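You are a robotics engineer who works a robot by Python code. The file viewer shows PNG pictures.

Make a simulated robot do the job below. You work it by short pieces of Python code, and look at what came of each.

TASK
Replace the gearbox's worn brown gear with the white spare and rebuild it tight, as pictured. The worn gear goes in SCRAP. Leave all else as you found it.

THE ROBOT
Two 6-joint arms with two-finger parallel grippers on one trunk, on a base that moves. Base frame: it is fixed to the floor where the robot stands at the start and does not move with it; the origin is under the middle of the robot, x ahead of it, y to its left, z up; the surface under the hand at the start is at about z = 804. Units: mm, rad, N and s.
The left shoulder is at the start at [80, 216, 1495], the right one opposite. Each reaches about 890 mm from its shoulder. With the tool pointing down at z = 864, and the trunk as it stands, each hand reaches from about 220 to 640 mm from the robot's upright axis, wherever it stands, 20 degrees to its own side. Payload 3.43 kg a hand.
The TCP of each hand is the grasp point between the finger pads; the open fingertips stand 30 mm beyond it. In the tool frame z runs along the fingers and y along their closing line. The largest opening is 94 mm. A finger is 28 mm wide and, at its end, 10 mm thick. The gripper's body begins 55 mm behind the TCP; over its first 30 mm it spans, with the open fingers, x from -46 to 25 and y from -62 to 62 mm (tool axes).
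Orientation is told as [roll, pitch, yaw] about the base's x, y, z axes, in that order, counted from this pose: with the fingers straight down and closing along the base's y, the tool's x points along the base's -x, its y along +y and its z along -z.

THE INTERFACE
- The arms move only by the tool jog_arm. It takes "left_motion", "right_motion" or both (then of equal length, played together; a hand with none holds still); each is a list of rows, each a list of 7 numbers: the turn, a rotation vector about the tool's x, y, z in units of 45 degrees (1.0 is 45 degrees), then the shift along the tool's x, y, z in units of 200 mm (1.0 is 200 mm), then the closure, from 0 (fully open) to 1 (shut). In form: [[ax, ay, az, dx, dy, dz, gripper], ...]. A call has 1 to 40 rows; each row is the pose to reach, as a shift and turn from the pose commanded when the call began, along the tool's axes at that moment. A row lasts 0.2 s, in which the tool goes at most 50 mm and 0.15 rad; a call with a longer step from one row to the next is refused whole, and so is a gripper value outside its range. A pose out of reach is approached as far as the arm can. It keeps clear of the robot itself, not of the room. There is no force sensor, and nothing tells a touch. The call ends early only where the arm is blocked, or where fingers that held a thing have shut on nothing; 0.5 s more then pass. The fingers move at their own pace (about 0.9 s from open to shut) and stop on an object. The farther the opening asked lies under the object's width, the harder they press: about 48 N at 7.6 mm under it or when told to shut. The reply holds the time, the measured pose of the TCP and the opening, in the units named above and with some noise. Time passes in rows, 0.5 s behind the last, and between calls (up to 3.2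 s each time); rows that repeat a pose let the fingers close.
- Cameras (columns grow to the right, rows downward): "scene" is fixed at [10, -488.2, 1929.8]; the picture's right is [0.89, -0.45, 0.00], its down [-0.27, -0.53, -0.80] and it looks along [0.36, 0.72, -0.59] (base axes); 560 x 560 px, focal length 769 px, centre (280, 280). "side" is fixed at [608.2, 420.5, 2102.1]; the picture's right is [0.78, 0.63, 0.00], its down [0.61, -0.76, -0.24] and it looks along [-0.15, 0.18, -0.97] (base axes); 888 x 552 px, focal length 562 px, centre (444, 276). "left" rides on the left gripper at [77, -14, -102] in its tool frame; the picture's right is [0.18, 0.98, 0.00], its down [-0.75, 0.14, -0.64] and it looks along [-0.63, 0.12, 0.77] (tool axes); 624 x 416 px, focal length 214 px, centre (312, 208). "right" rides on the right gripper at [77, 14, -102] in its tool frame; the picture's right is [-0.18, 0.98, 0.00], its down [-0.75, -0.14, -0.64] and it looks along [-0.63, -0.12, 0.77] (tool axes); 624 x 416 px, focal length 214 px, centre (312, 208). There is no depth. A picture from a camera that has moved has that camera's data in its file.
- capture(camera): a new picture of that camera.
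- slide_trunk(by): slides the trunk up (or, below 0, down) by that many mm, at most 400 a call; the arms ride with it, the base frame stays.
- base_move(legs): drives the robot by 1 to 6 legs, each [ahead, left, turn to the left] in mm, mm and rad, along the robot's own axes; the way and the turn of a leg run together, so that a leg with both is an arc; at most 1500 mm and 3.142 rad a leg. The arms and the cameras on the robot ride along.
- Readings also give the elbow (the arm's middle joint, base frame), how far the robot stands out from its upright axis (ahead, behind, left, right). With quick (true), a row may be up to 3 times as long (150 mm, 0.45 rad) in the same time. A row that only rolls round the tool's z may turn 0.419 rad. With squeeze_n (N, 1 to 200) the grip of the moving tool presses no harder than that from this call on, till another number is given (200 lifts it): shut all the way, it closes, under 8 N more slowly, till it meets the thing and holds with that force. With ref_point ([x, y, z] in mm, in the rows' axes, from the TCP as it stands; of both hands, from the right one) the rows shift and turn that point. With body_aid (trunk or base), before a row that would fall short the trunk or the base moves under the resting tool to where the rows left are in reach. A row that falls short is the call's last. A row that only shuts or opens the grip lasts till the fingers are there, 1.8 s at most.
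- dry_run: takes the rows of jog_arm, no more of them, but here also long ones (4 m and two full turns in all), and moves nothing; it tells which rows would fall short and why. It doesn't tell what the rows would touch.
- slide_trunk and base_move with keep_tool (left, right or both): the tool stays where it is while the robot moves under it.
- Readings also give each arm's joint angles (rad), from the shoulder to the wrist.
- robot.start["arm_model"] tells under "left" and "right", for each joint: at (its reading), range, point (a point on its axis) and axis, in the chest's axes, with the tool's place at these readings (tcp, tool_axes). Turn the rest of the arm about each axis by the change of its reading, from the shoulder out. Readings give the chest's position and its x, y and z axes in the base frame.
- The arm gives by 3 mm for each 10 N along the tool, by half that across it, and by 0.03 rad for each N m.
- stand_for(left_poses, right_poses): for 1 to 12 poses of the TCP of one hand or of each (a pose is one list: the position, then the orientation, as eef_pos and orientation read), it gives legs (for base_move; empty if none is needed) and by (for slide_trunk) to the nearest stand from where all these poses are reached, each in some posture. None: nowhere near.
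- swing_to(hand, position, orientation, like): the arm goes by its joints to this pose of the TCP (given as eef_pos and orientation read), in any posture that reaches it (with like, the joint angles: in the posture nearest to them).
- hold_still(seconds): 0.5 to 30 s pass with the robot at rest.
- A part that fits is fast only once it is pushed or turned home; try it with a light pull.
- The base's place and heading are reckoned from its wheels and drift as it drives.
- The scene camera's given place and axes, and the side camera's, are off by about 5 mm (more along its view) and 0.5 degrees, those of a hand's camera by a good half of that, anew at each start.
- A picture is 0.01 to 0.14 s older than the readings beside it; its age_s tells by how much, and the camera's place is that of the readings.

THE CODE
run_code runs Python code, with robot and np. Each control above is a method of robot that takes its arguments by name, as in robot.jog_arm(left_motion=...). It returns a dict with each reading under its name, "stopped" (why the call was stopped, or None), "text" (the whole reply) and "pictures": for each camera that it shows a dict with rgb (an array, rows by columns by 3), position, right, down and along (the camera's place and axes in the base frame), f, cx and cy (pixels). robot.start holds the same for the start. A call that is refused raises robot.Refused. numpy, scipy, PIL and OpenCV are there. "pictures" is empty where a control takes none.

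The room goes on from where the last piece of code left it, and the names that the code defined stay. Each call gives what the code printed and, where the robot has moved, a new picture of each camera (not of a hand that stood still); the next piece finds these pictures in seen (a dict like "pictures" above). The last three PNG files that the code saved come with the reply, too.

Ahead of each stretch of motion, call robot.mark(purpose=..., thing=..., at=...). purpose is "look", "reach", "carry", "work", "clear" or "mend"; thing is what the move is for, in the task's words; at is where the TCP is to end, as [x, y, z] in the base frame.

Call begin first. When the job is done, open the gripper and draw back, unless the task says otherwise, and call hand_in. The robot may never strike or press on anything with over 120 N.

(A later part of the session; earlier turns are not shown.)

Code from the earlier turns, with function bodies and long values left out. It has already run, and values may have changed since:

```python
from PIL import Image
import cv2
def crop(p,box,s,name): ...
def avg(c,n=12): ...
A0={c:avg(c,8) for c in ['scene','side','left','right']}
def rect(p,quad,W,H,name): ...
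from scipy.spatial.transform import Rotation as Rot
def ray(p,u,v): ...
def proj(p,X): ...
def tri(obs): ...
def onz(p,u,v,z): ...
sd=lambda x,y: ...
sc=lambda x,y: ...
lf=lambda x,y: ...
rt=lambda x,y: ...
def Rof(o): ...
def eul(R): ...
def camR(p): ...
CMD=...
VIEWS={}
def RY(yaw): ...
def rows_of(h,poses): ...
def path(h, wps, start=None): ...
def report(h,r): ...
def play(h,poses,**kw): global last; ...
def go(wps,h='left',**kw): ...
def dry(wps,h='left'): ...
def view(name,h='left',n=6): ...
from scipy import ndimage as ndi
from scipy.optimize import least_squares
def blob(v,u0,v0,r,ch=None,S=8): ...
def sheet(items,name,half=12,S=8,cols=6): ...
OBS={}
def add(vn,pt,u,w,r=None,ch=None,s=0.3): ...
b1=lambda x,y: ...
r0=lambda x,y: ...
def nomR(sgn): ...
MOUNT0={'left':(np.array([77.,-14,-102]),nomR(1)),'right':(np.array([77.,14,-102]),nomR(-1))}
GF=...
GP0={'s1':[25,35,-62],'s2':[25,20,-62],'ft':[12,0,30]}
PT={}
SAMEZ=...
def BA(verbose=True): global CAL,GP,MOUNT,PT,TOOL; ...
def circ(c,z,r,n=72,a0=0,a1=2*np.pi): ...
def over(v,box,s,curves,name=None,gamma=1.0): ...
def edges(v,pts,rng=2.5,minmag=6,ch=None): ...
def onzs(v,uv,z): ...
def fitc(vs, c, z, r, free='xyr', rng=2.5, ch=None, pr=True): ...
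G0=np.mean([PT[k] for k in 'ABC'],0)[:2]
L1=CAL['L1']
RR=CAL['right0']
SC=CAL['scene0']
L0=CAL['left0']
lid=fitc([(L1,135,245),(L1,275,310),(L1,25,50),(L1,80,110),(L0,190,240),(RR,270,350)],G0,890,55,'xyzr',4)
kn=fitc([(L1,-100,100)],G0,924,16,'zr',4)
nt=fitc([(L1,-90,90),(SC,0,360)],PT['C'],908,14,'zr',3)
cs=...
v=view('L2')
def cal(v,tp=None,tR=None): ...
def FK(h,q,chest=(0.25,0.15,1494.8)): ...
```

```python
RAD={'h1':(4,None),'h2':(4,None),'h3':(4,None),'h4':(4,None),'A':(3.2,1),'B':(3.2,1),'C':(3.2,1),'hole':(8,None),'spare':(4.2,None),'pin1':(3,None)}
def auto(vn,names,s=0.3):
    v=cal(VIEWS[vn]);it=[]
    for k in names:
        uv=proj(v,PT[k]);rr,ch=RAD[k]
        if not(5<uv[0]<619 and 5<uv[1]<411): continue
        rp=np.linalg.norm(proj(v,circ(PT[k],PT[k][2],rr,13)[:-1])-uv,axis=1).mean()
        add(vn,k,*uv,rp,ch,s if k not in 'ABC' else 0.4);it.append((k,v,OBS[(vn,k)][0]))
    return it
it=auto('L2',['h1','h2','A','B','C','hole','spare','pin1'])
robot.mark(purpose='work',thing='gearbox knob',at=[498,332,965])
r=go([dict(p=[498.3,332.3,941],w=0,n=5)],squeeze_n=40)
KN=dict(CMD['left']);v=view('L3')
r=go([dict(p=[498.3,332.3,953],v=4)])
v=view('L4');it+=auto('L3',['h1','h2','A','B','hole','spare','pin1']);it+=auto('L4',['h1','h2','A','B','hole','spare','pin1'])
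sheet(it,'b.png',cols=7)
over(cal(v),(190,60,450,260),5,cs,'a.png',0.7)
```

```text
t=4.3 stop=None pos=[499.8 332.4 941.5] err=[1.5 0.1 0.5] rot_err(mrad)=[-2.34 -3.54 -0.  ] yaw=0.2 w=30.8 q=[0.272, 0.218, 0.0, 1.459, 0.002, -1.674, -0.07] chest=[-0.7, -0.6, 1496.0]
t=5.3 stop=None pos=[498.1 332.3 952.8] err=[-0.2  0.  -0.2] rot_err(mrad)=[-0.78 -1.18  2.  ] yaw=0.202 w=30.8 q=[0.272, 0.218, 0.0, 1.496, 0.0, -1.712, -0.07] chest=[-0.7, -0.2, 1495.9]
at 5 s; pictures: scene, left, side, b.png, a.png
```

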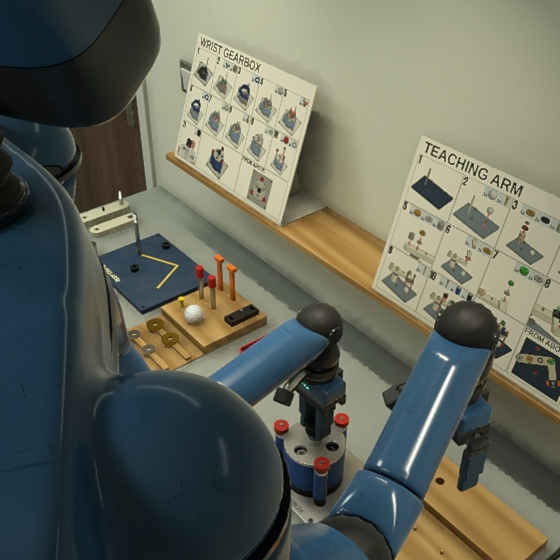

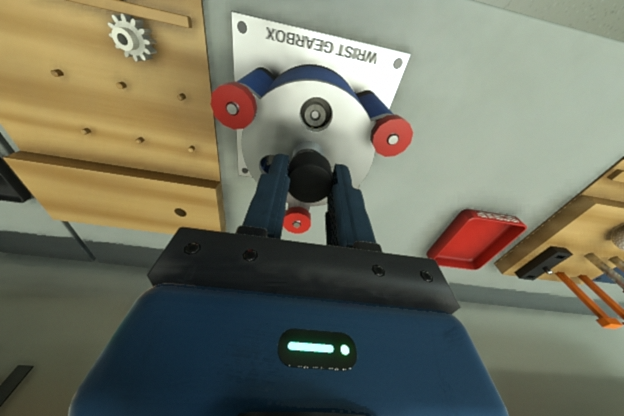

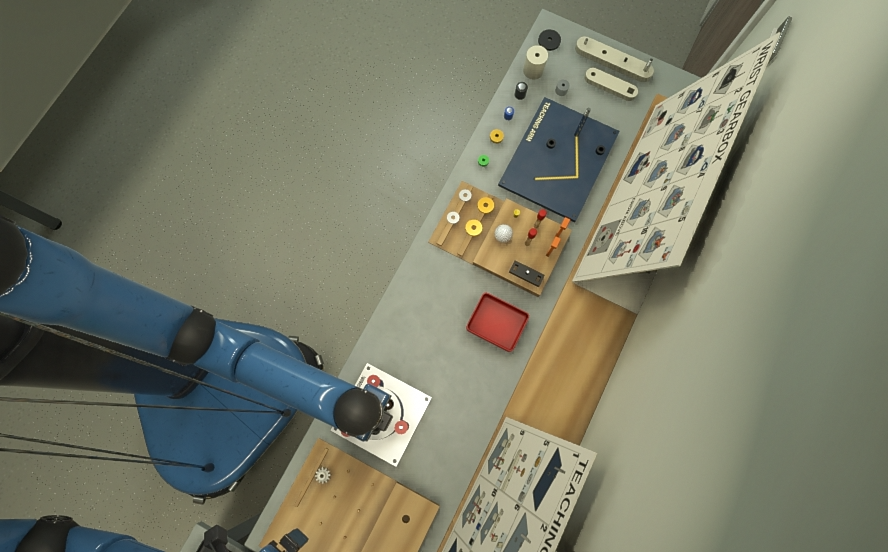

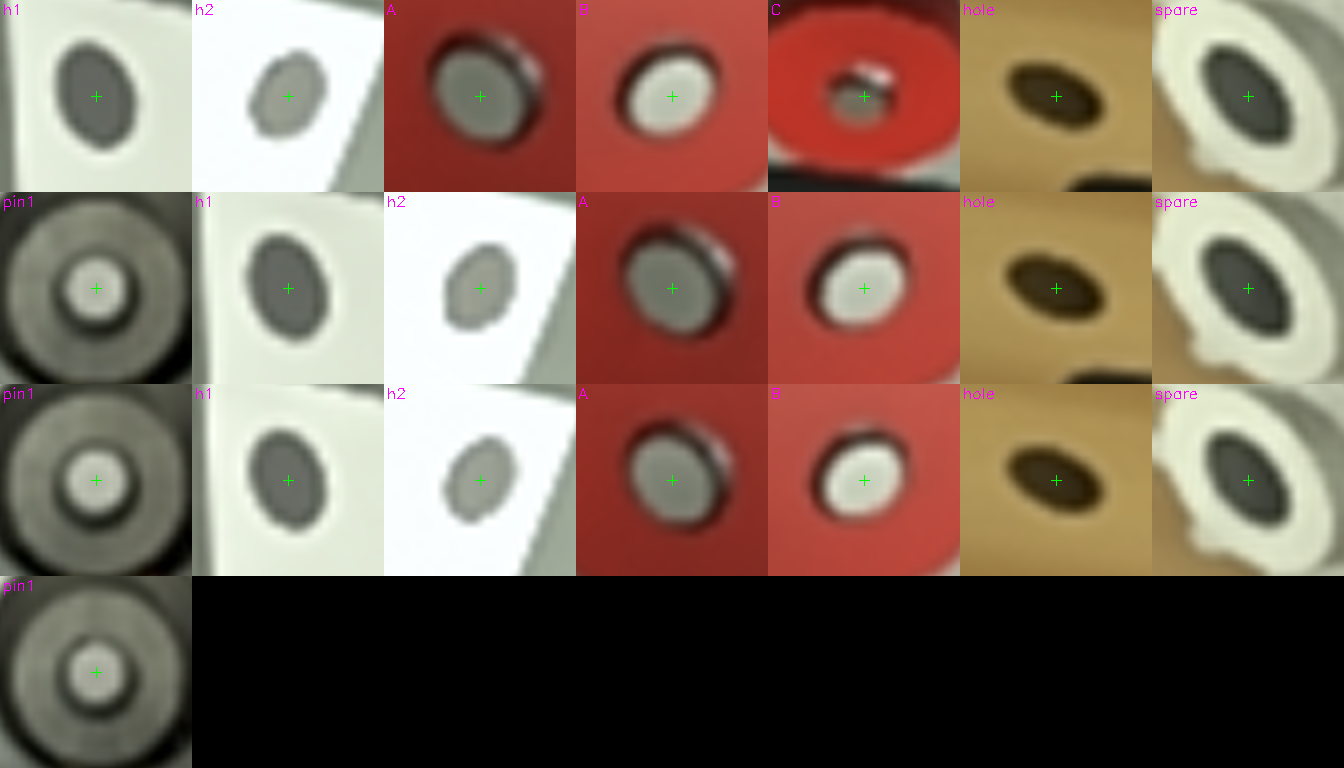

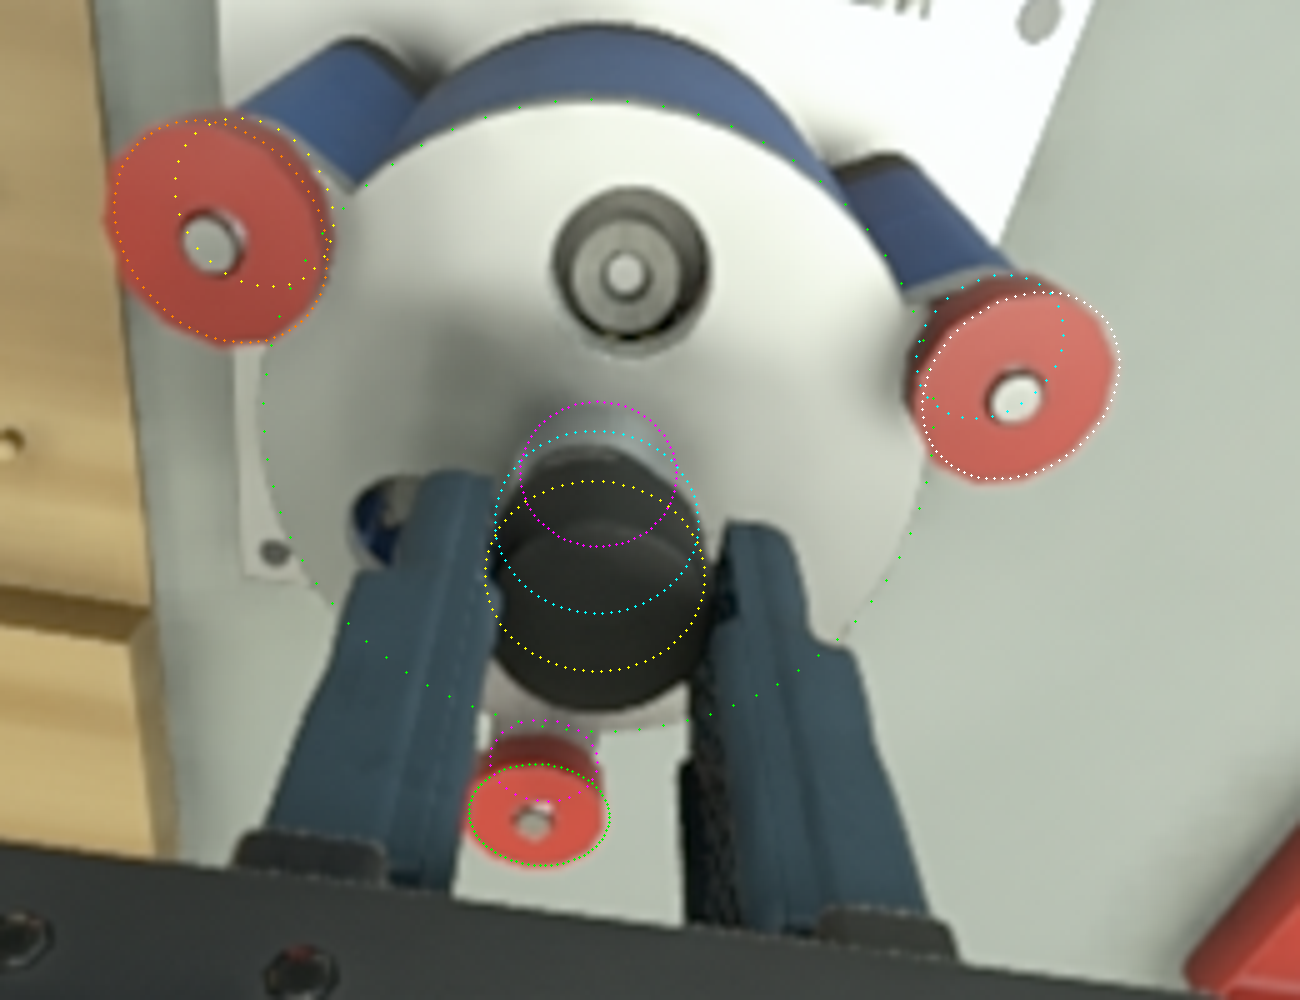

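```python
del OBS[('L2','C')]
auto('L4',['h4'])
r=go([dict(p=[498.3,332.3,975],v=11)])
v=view('L5');auto('L5',['h1','h2','h4','A','B','hole','spare','pin1'])
s=view('S5','scene');rr=view('R5','right')
BA()
a=over(CAL['L5'],(270,120,350,220),10,[],'a.png',0.55)
b=over(cal(s),(280,380,360,480),10,[],'b.png',0.55)
c=over(cal(rr),(500,0,624,70),10,[],'c.png',0.55)
for n in TOOL:
    V=VIEWS[n];tp,tR=TOOL[n];print(n,tR.T@(V['position']-tp),1000*Rot.from_matrix(MOUNT0[V['cam']][1].T@tR.T@camR(V)).as_rotvec(),'cmd',tp-V['cmd']['p'],'fk',tp-FK(V['cam'],V['q'])[0])
```

```text
t=6.0 stop=None pos=[498.8 332.4 974.9] err=[ 0.5  0.1 -0.1] rot_err(mrad)=[-0.78 -1.18  2.  ] yaw=0.202 w=30.8 q=[0.272, 0.223, 0.0, 1.559, 0.0, -1.778, -0.07] chest=[-0.7, -0.2, 1495.9]
cost 26.4160643839656 dof 162
left [ 3.6   1.69 -2.17  0.66 -4.81 -4.88] +- [2.01 0.41 1.35 2.49 2.15 1.76]
right [-1.55  0.57  1.09 -2.85  1.32 -1.05] +- [2.05 1.76 1.62 3.82 3.54 3.1 ]
side [-0.33  0.8   0.46  0.    2.02 -3.9 ] +- [4.81 4.32 3.97 3.37 3.94 2.66]
scene [ 4.77  6.42 -3.06 11.54  1.44 -4.13] +- [6.76 6.88 6.28 5.18 4.9  4.21]
L1 [ 0.73 -0.75 -0.14  0.26  0.58 -0.03]
L2 [-0.25 -0.07  0.18 -0.18  0.16 -0.88]
L3 [-0.39 -0.12  0.31 -0.05  0.39  0.73]
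L4 [ 0.12  0.24 -0.27  0.04 -0.36  0.19]
L5 [-0.01  0.44 -0.24  0.21 -0.54 -0.02]
left0 [-0.1   0.09  0.19 -0.49 -0.2  -0.26]
right0 [ 0.04  0.01 -0.03 -0.02 -0.1   0.06]
A [478.63 270.57 910.25] +- [1.92 0.55 1.61]
B [456.07 378.91 910.25] +- [1.91 0.53 1.61]
C [561.47 344.48 910.26] +- [1.88 0.59 1.61]
blk1 [623.86 244.91 821.58] +- [2.18 0.98 1.91]
blk2 [674.76   1.69 821.59] +- [2.35 1.68 1.91]
blk3 [777.86  21.71 821.58] +- [2.63 1.72 1.91]
h1 [445.72 243.79 803.91] +- [2.02 0.65 1.75]
h2 [415.08 390.4  803.92] +- [2.   0.57 1.75]
h3 [562.13 420.96 803.92] +- [2.01 0.72 1.75]
h4 [592.53 274.44 803.92] +- [1.98 0.7  1.75]
hole [687.29 202.18 821.58] +- [2.13 0.9  1.91]
knob [498.99 331.61 923.3 ] +- [1.94 0.63 1.95]
p1 [527.25 194.29 805.16] +- [2.05 0.87 1.91]
p2 [539.61 135.96 805.17] +- [2.07 1.03 1.91]
p3 [551.82  77.22 805.16] +- [2.11 1.23 1.91]
p4 [586.27 206.72 805.16] +- [2.07 0.9  1.91]
p5 [598.52 147.95 805.17] +- [2.1  1.04 1.91]
p6 [610.97  89.39 805.16] +- [2.14 1.23 1.91]
pin1 [469.39 325.1  879.64] +- [1.97 0.51 2.27]
rail1 [463.18 201.2  808.17] +- [2.11 1.09 2.43]
rail2 [491.02  70.34 808.17] +- [2.19 1.48 2.42]
spare [491.04 153.96 822.72] +- [2.03 0.91 1.83]
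{'s1': array([ 22.  ,  39.62, -61.26]), 's2': array([ 21.83,  21.82, -61.16]), 'ft': array([13.  ,  0.55, 30.05])}
L1 [  79.34  -14.34 -100.38] [-1.35  0.3   0.45] cmd [-0.87 -1.95  0.56] fk [ 0.55 -0.1   0.3 ]
L2 [  78.62  -14.44 -101.76] [-0.34 -0.04 -0.37] cmd [ 0.25 -0.07  0.38] fk [0.45 1.09 0.2 ]
L3 [  78.47  -14.57 -101.65] [-0.04  1.12 -0.76] cmd [ 1.11 -0.02  0.81] fk [0.33 0.22 0.63]
L4 [  77.76  -15.   -101.26] [-0.85  0.47  1.48] cmd [-0.08  0.24 -0.47] fk [-0.44  0.16 -0.47]
L5 [  78.88  -14.78 -101.95] [ 0.21  1.26 -1.04] cmd [ 0.49  0.54 -0.34] fk [-0.65  0.26 -0.61]
left0 [  78.39  -15.28 -100.96] [ 0.47 -0.51 -0.36] cmd [-0.   -0.11  0.09] fk [-0.67 -0.23 -0.42]
right0 [  77.54   14.61 -100.91] [-1.67 -1.16 -1.03] cmd [ 0.34 -0.09 -0.23] fk [ 0.91 -0.43 -0.15]
at 6 s; pictures: scene, left, side, a.png, b.png, c.png
```

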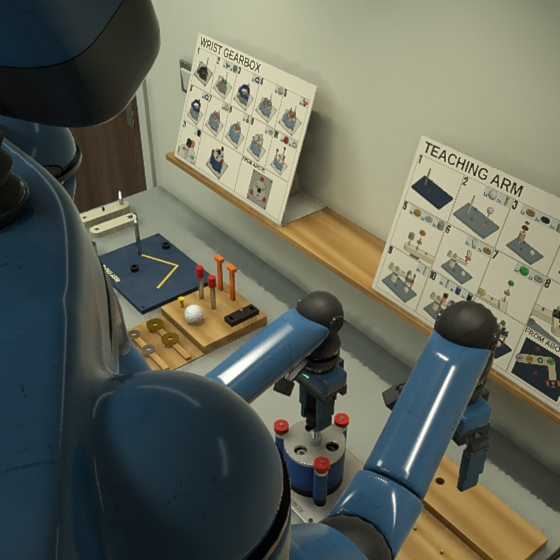

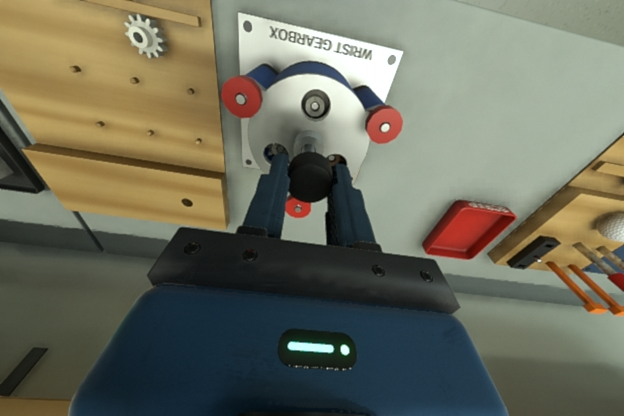

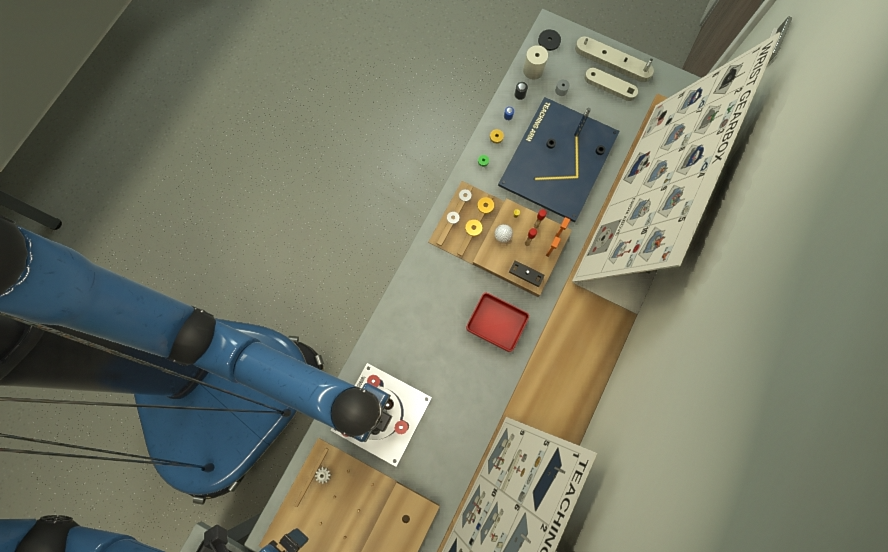

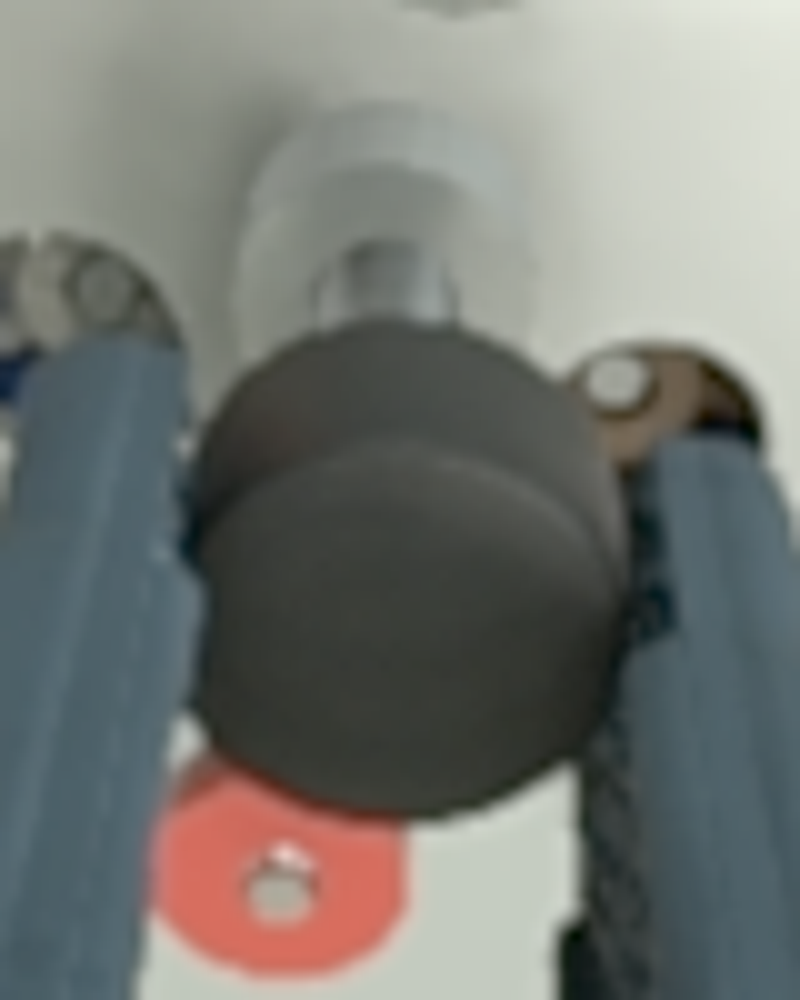

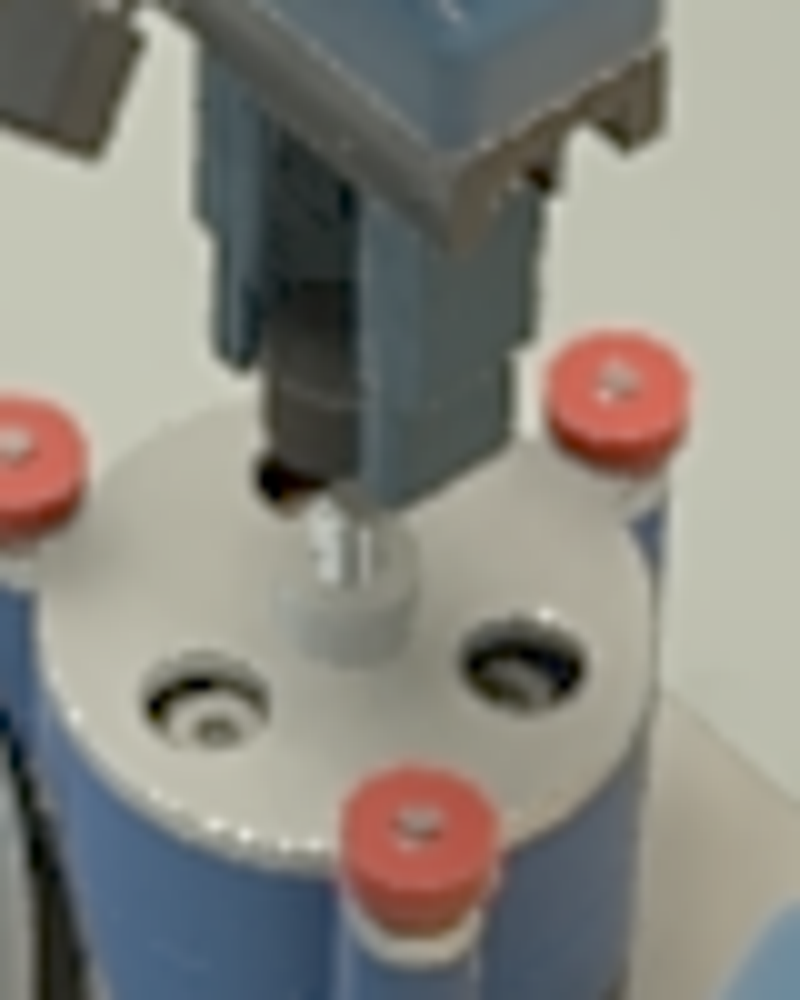

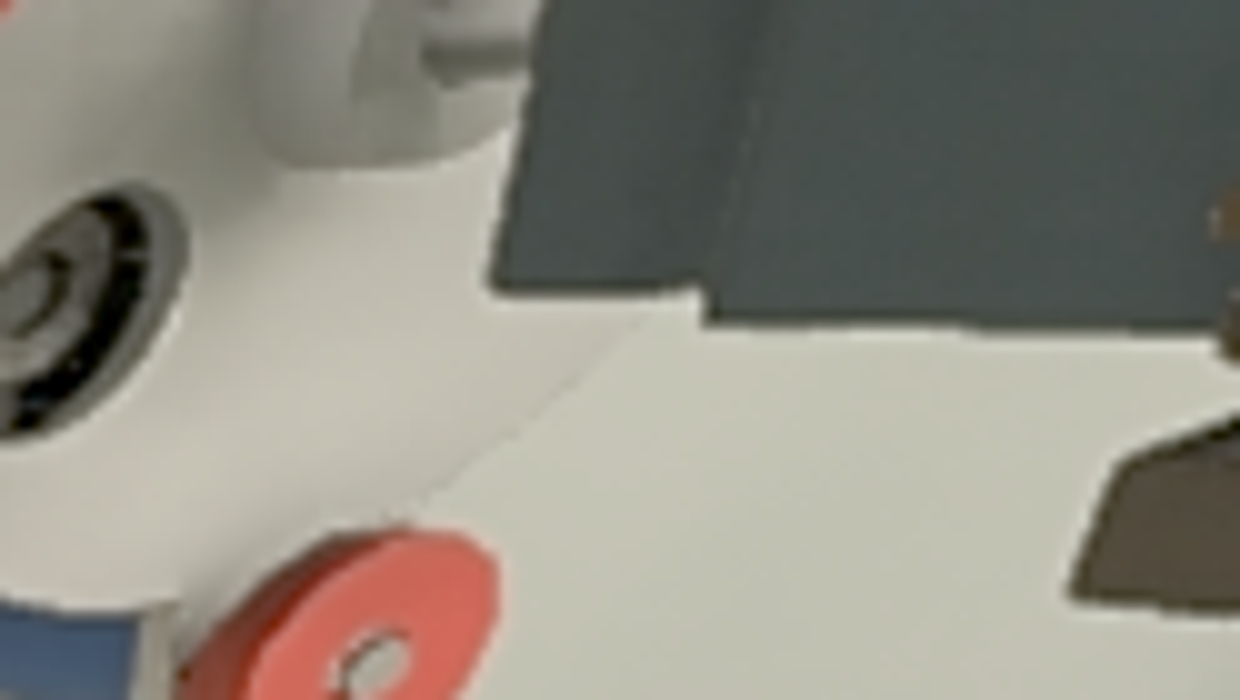

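```python
def ortho(v,x0,x1,y0,y1,z,s,name=None,gamma=1.0,grid=None,curves=()):
    # top view: picture up = +x, picture left = +y
    X,Y=np.meshgrid(x1-(np.arange(int((x1-x0)*s))+.5)/s,y1-(np.arange(int((y1-y0)*s))+.5)/s,indexing='ij')
    uv=proj(v,np.stack([X,Y,np.full_like(X,z)],-1))
    im=cv2.remap(v['f32'].astype(np.float32),(uv[...,0]-.5).astype(np.float32),(uv[...,1]-.5).astype(np.float32),cv2.INTER_CUBIC)
    im=np.ascontiguousarray((255*(im.clip(0,255)/255)**gamma).astype(np.uint8))
    if grid:
        for x in np.arange(np.ceil(x0/grid)*grid,x1,grid):
            cv2.putText(im,'%d'%x,(2,int((x1-x)*s)+4),0,0.4,(255,0,255),1)
            for y in np.arange(np.ceil(y0/grid)*grid,y1,grid): cv2.drawMarker(im,(int((y1-y)*s),int((x1-x)*s)),(255,0,255),cv2.MARKER_CROSS,5,1)
        for y in np.arange(np.ceil(y0/grid)*grid,y1,grid): cv2.putText(im,'%d'%y,(int((y1-y)*s)-12,12),0,0.4,(255,0,255),1)
    cols=[(0,255,0),(255,255,0),(0,255,255),(255,0,255),(255,128,0),(255,255,255)]
    for i,c in enumerate(curves):
        for q in onzs(v,proj(v,np.atleast_2d(c)),z): cv2.circle(im,(int((y1-q[1])*s),int((x1-q[0])*s)),1,cols[i%6],-1)
    if name: Image.fromarray(im).save(name)
    return im
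_=ortho(CAL['side0'],280,800,-20,780,801,1.6,'a.png',grid=50,curves=[circ([80,216],801,470,600)])
crop(VIEWS['L3'],(90,0,270,120),7,'b.png')
crop(VIEWS['S5'],(280,440,480,560),6,'c.png')
```

```text
at 6 s; pictures: a.png, b.png, c.png
```

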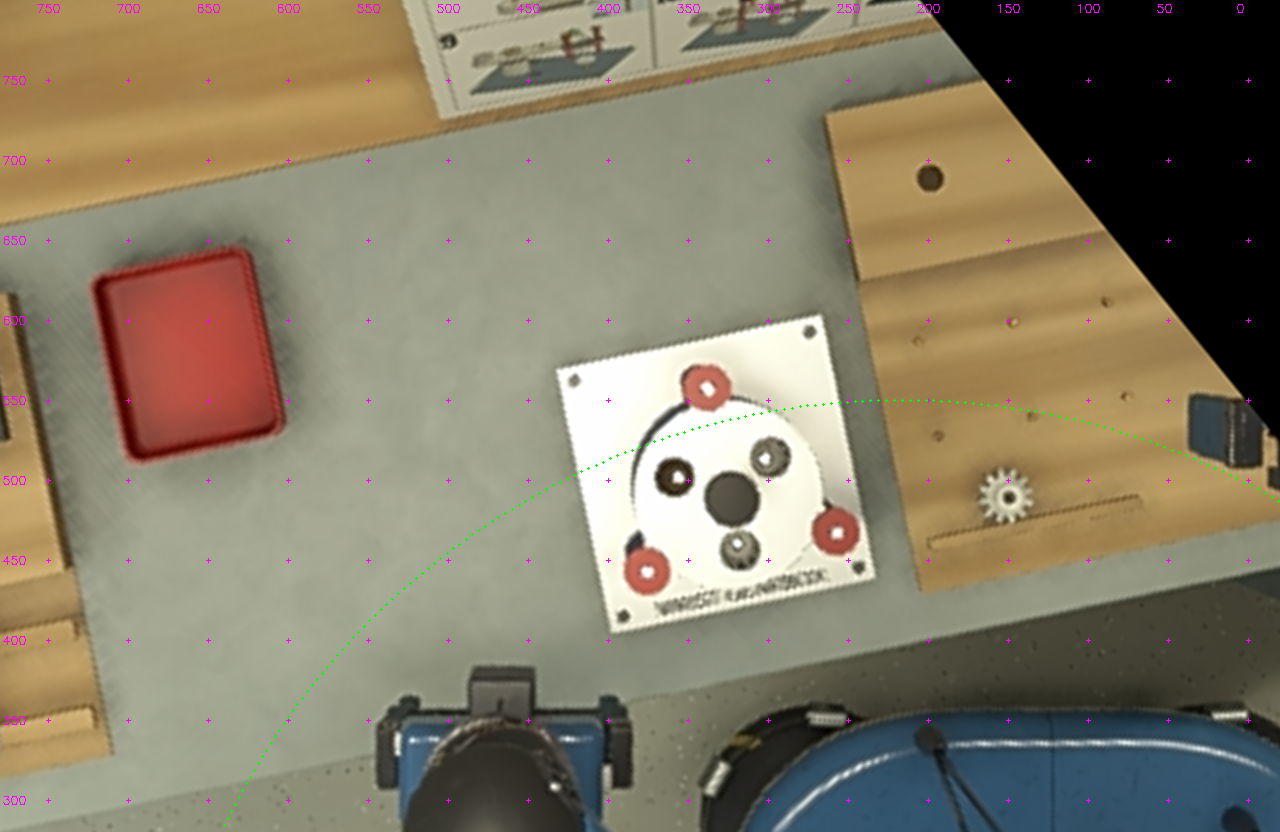

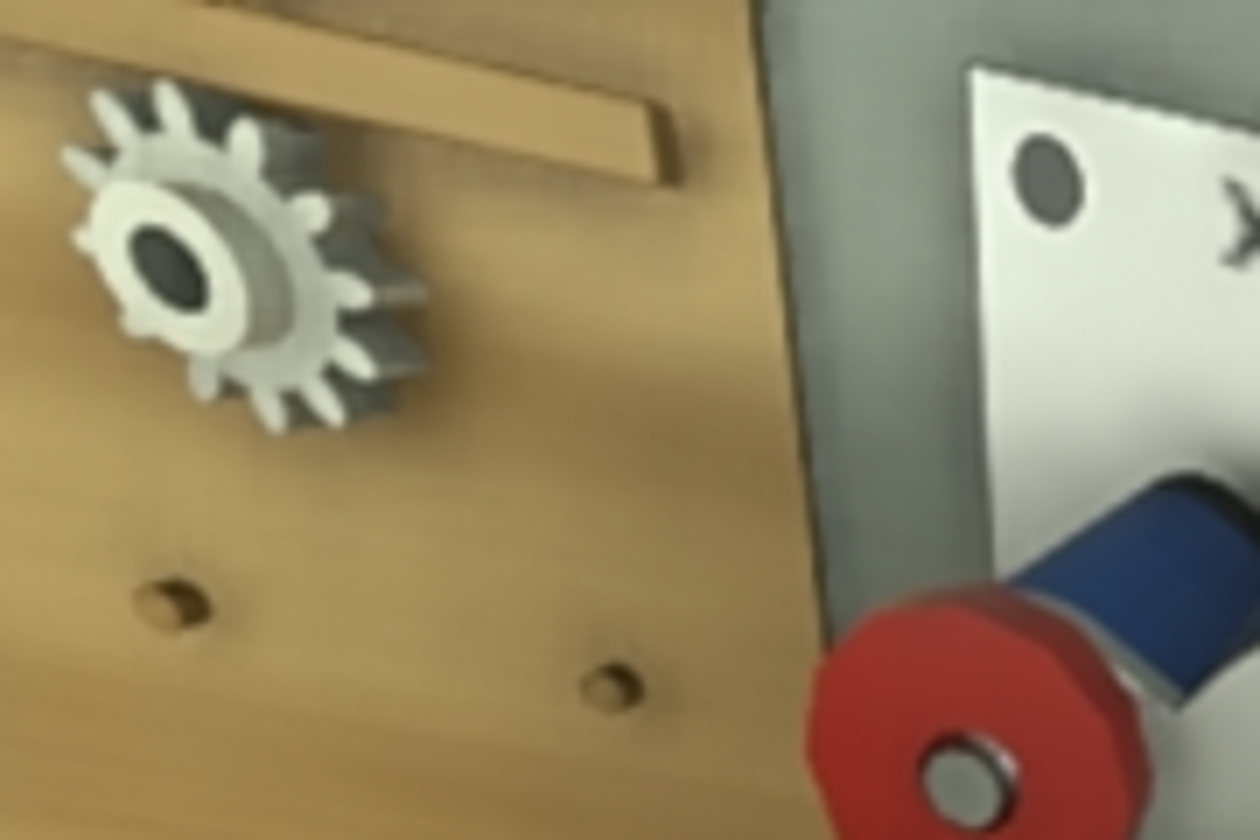

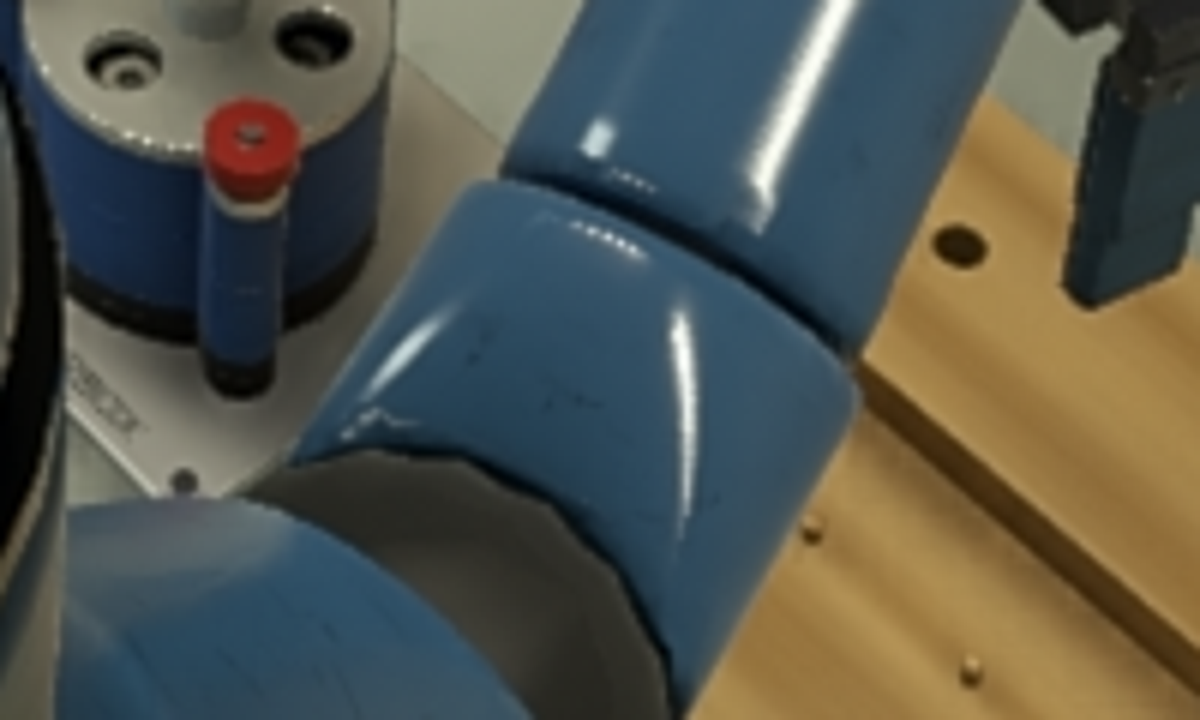

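```python
from scipy.interpolate import splprep,splev
from scipy.spatial.transform import Slerp
def flow(pts,yaw=None,w=None,h='left',v=42,vend=6,vstart=14,rad=22,R=None,span=(0,1),wat=0.,n=None):
    # rounded polyline from the commanded pose, slow at both ends; the hand turns on the way
    c=CMD[h];Pn=[c['p']]+[np.array(p,float) for p in pts];D=[Pn[0]]
    for i in range(1,len(Pn)-1):
        a,b=Pn[i-1]-Pn[i],Pn[i+1]-Pn[i];la,lb=np.linalg.norm(a),np.linalg.norm(b);q=min(rad,la*.45,lb*.45)
        for s in np.linspace(0,1,9): D.append(Pn[i]+a/la*q*(1-s)**2+b/lb*q*s*s)
    D=np.array(D+[Pn[-1]]);S=np.r_[0,np.cumsum(np.linalg.norm(np.diff(D,axis=0),axis=1))];L=S[-1]
    y0=c.get('yaw',None)
    if y0 is None:
        y0=eul(c['R'])[2];q=last[h+'_joint angles']
        if h=='left': y0+=2*np.pi*np.round((q[0]+q[6]-y0)/(2*np.pi))
    if R is not None: rv=Rot.from_matrix(R@c['R'].T).as_rotvec()
    elif yaw is not None: rv=np.array([0,0,yaw-y0])
    else: rv=np.zeros(3)
    s=np.linspace(0,L,2000);sp=np.minimum(v,np.minimum(np.sqrt(vstart**2+24*s),np.sqrt(vend**2+16*(L-s))))
    s0=span[0]*L if span[0]<=1 else span[0]; s1=span[1]*L if span[1]>0 else L+span[1]
    ang=np.linalg.norm(rv)
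    if ang>1e-6: sp=np.where((s>=s0)&(s<=s1),np.minimum(sp,0.146*(s1-s0)/ang),sp)
    T=np.r_[0,np.cumsum(np.diff(s)/sp[1:])];N=max(n or 1,int(np.ceil(T[-1])));out=[]
    for t in np.linspace(0,T[-1],N+1)[1:]:
        si=np.interp(t,T,s);f=np.clip((si-s0)/(s1-s0),0,1)
        out.append((np.array([np.interp(si,S,D[:,k]) for k in range(3)]),Rot.from_rotvec(rv*f).as_matrix()@c['R'],c['w'] if (w is None or si<wat) else w))
    return out
def dryp(ps,h='left'): print(len(ps),robot.dry_run(**{h+'_motion':rows_of(h,ps)})['text'])
KP=np.array([378,500,831.])
ps=flow([[KP[0],KP[1],965],KP],rad=45);dryp(ps)
robot.mark(purpose='carry',thing='gearbox knob',at=list(KP))
r=play('left',ps)
v=view('L6');crop(v,(190,60,450,260),5,'a.png')
```

```text
11 every row is in reach
t=8.6 stop=None pos=[378.5 500.4 830. ] err=[ 0.5  0.4 -1. ] rot_err(mrad)=[-0.78 -1.18  2.  ] yaw=0.202 w=30.8 q=[0.763, 0.213, 0.0, 1.112, 0.0, -1.325, -0.56] chest=[-0.8, -0.5, 1496.0]
at 9 s; pictures: scene, left, side, a.png
```

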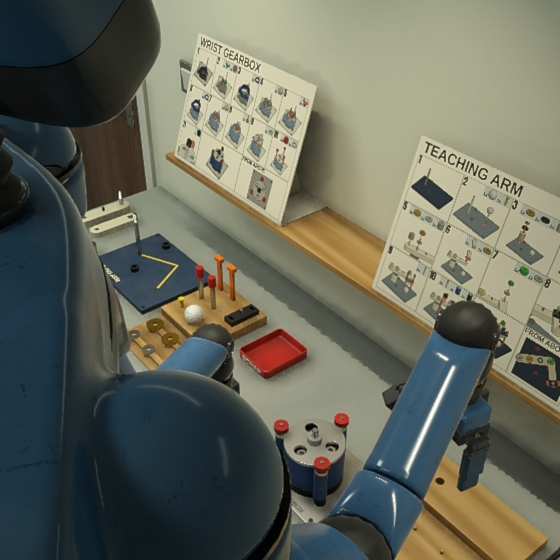

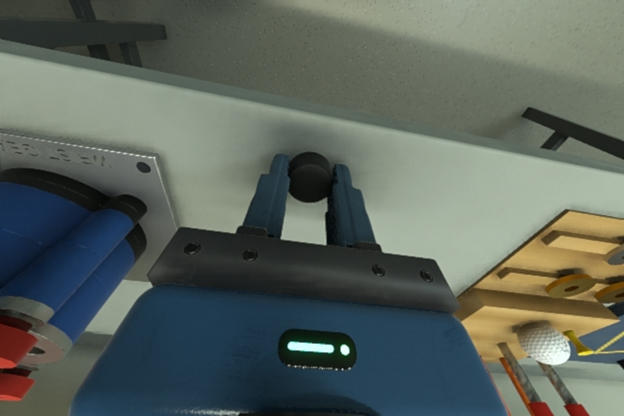

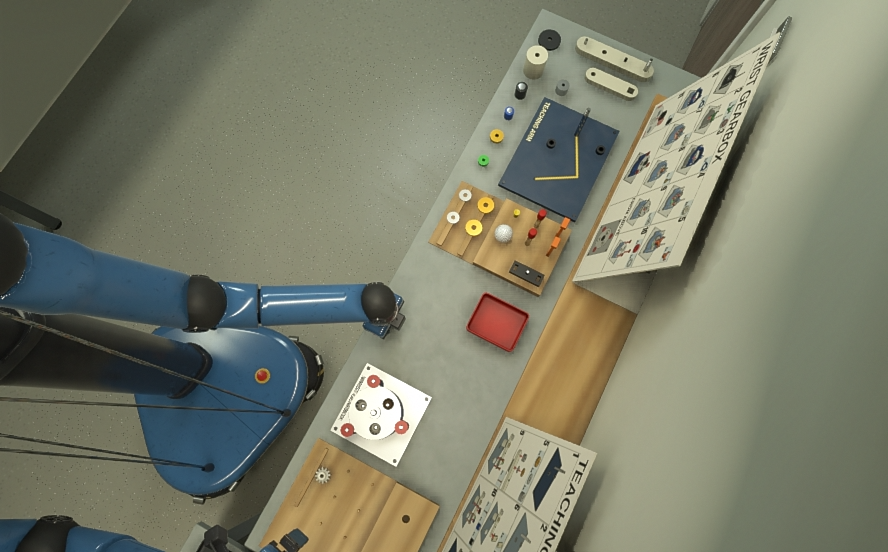

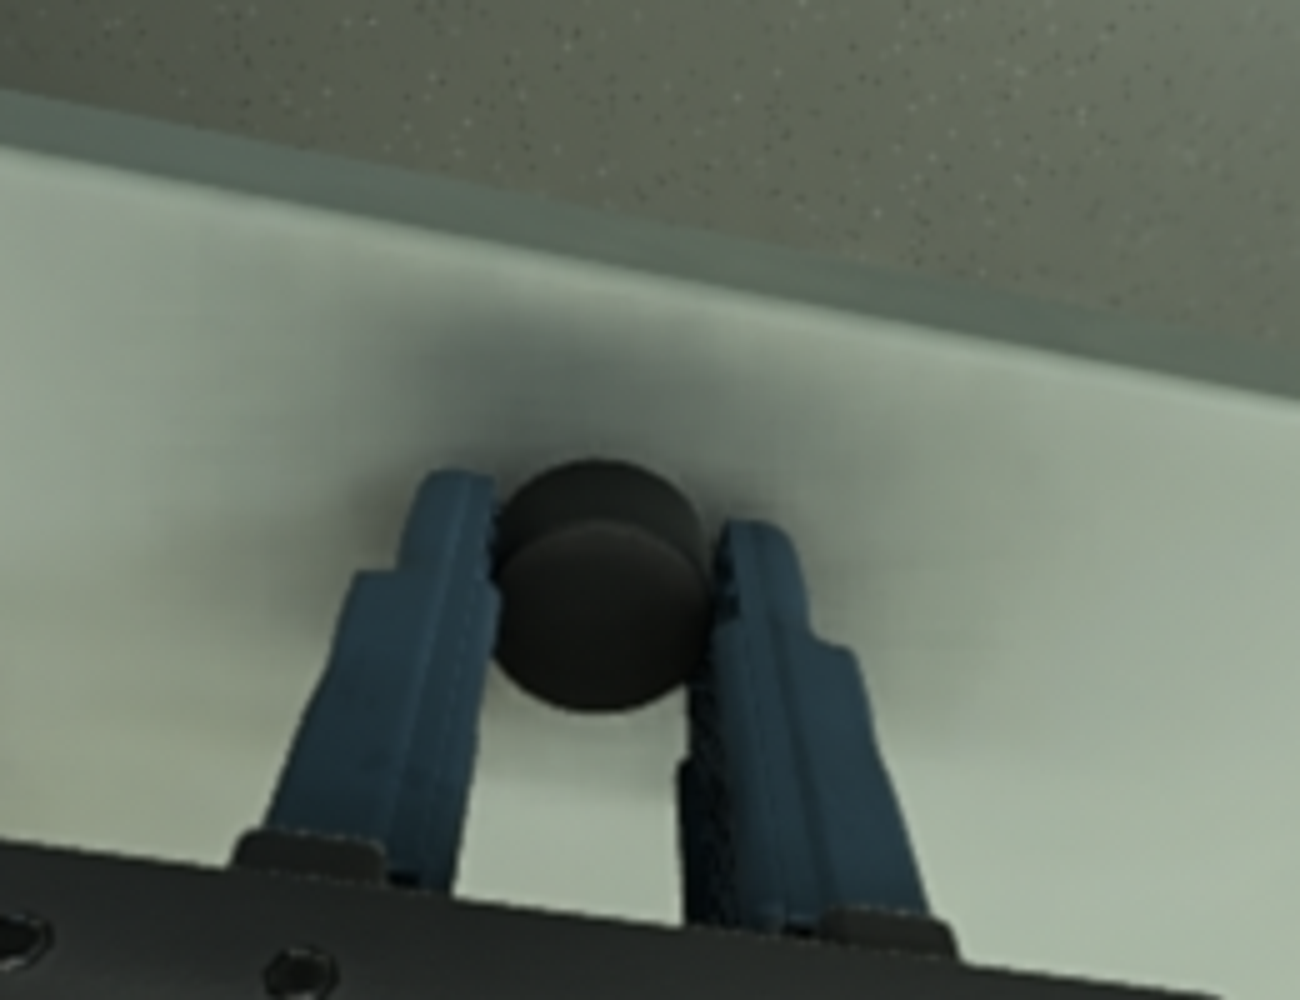

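```python
auto('L6',['h2']);BA(False);print(TOOL['L6'][0],PT['h2'])
v=CAL['L6']
_=over(v,(0,280,100,416),8,[],'a.png',0.7)
_=over(v,(90,130,200,240),10,[],'b.png',0.7)
print(fitc([(v,-80,80)],[378,500],814,15.7,'xyr',4))
print(fitc([(v,130,250)],[378,500],798,15.7,'xyr',4))
```

```text
cost 26.915100855293097 dof 164
left [ 4.25  1.68 -2.01  0.53 -4.79 -4.43] +- [1.95 0.41 1.33 2.24 2.1  1.47]
right [-1.18  0.17  0.95 -2.5   0.78 -1.04] +- [2.01 1.7  1.6  3.78 3.47 3.02]
side [-0.37  0.83  2.49  0.09  2.13 -3.47] +- [4.79 4.3  3.42 3.37 3.85 2.51]
scene [ 3.88  5.1  -1.68 11.28  1.33 -3.78] +- [6.62 6.56 5.98 5.05 4.81 4.16]
[378.5  500.25 830.1 ] [414.49 390.63 803.02]
{'x': 376.95, 'y': 499.98, 'z': 814.0, 'r': 15.26} n 33 mad px 0.08
{'x': np.float64(376.9521099976116), 'y': np.float64(499.97646840734467), 'z': 814, 'r': np.float64(15.261721284748042)}
{'x': 376.32, 'y': 499.73, 'z': 798.0, 'r': 15.62} n 30 mad px 0.08
{'x': np.float64(376.31816980603116), 'y': np.float64(499.7310798796986), 'z': 798, 'r': np.float64(15.620768739583388)}
at 9 s; pictures: a.png, b.png
```

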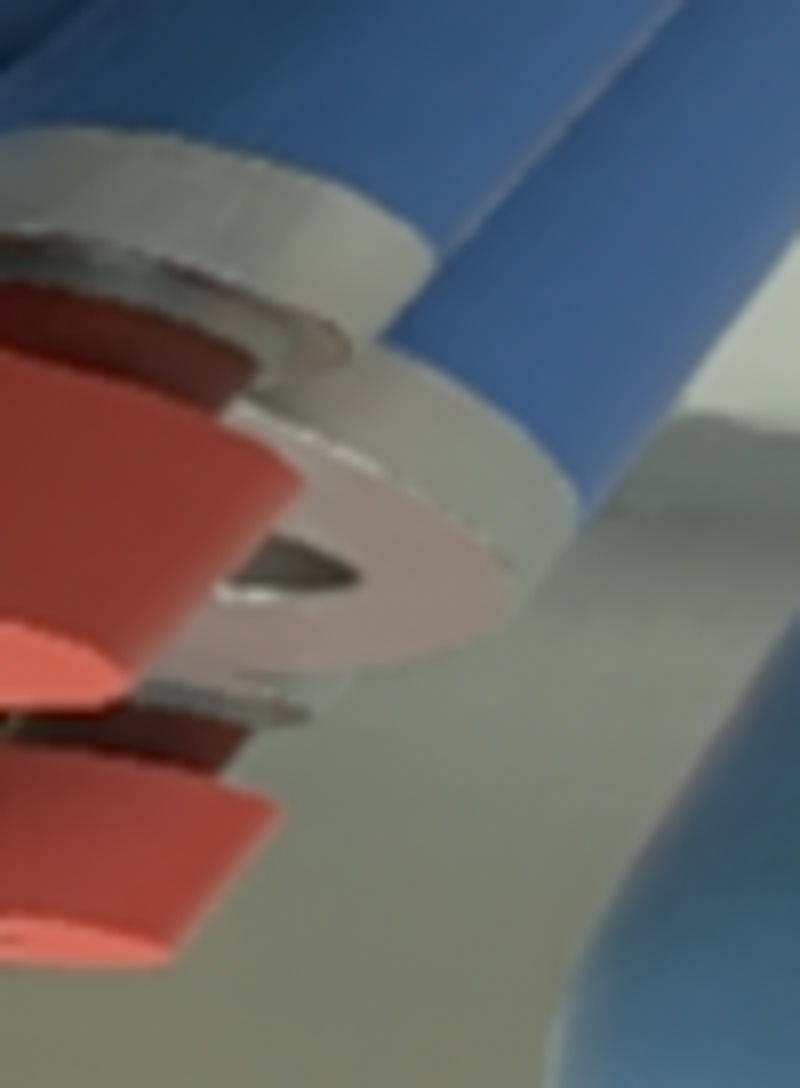

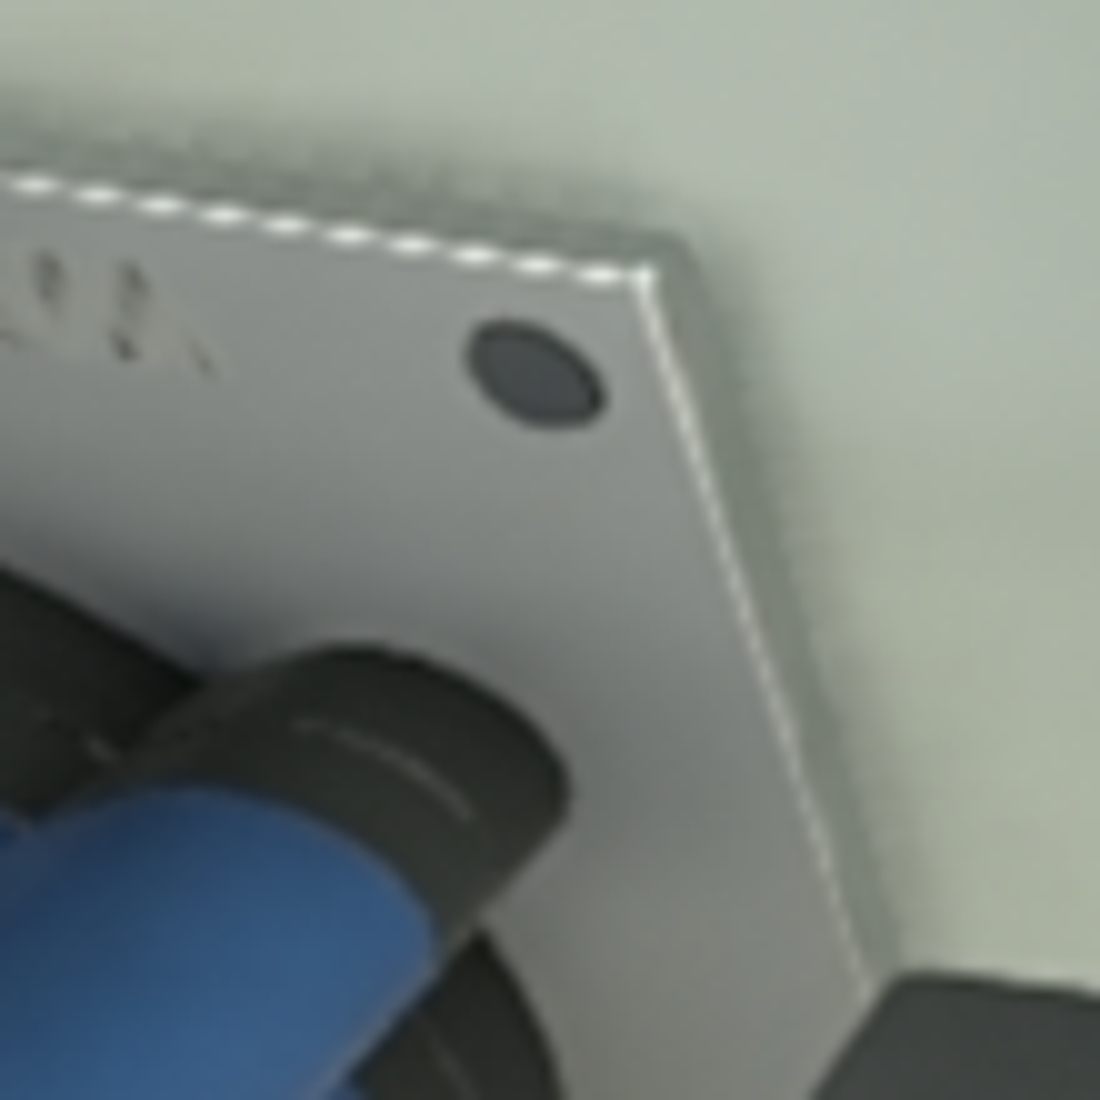

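```python
c=onz(v,90+64.7,130+27.4,802.8);print(c)
for dz in (4,5,6,7): print(dz,(proj(v,c-[0,0,dz])-[90,130])*10)
for k in 'ABC': print(k,PT[k])
B=PT['B'];zt=B[2]
cs=[circ(B,zt-24.5,10,90),circ(B,zt-18.5,10,90),circ(B,zt-16.5,10,90),circ(B,zt-16.5,8,90),circ(B,zt-10.5,14,90),circ(B,zt-2.5,14,90)]
cs+=[q+(PT['C']-B) for q in cs]
_=over(v,(0,280,100,416),8,cs,'a.png',0.7)
```

```text
[403.11 398.25 802.8 ]
4 [680.25 247.08]
5 [688.34 240.52]
6 [696.36 234.03]
7 [704.29 227.61]
A [478.16 270.4  909.65]
B [455.58 379.04 909.65]
C [561.23 344.46 909.66]
at 9 s; pictures: a.png
```

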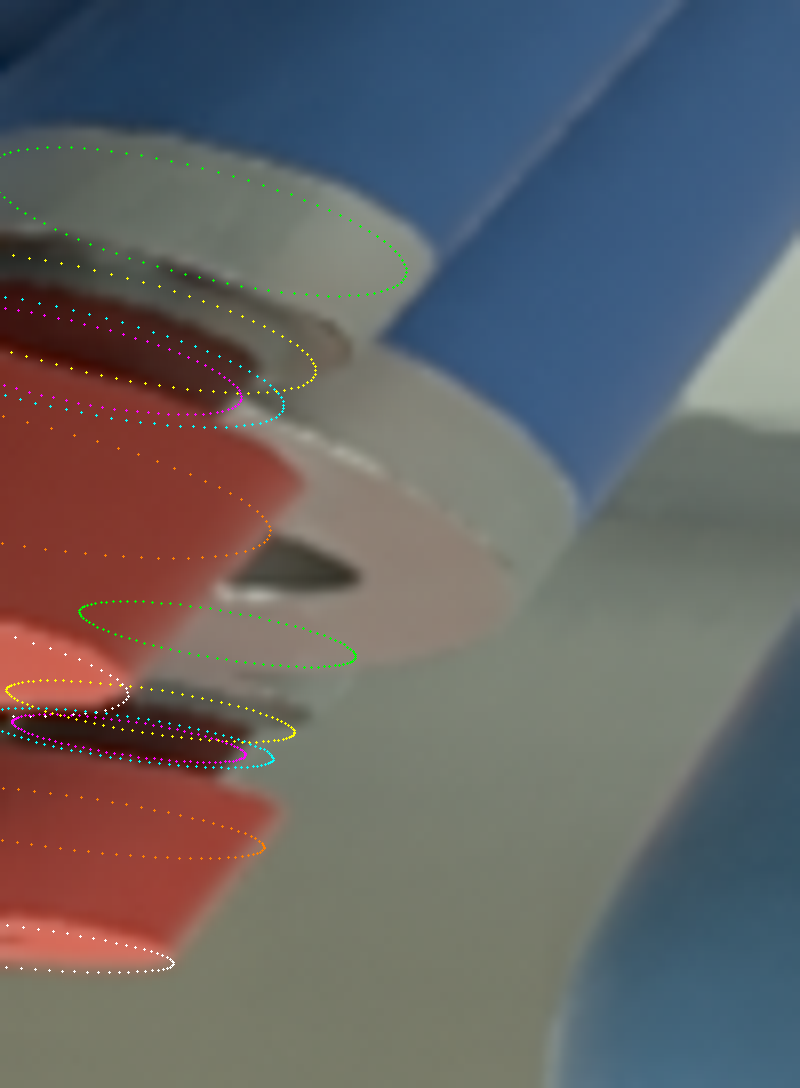

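```python
KP=np.array([378,500,830.])
robot.mark(purpose='clear',thing='gearbox knob',at=list(KP))
r=go([dict(p=KP,n=1),dict(w=44)])
v=view('L7');auto('L7',['h2'])
B=PT['B']
ps=flow([[380,498,962],[B[0],B[1],962],[B[0],B[1],950]],yaw=-2.5,span=(60,-5),rad=40);dryp(ps)
robot.mark(purpose='reach',thing='red nut',at=[B[0],B[1],950])
r=play('left',ps)
v=view('L8');crop(v,(150,30,470,260),4,'a.png')
sheet(auto('L8',['h1','h2','h3','h4','A','B','C','hole','spare']),'b.png')
crop(VIEWS['L7'],(190,100,450,260),4,'c.png')
```

```text
t=9.6 stop=None pos=[379.  501.1 829. ] err=[ 1.   1.1 -1. ] rot_err(mrad)=[-0.2   0.98  3.  ] yaw=0.203 w=43.9 q=[0.763, 0.216, 0.0, 1.107, 0.0, -1.323, -0.56] chest=[-0.7, -0.2, 1495.9]
22 every row is in reach
t=14.5 stop=None pos=[454.  378.6 949.9] err=[-1.58 -0.44 -0.1 ] rot_err(mrad)=[ 0.78 -4.4  -3.  ] yaw=-2.503 w=43.9 q=[0.412, 0.143, 0.0, 1.585, 0.0, -1.724, -2.915] chest=[-0.4, 0.4, 1495.3]
at 14 s; pictures: scene, left, side, a.png, b.png, c.png
```

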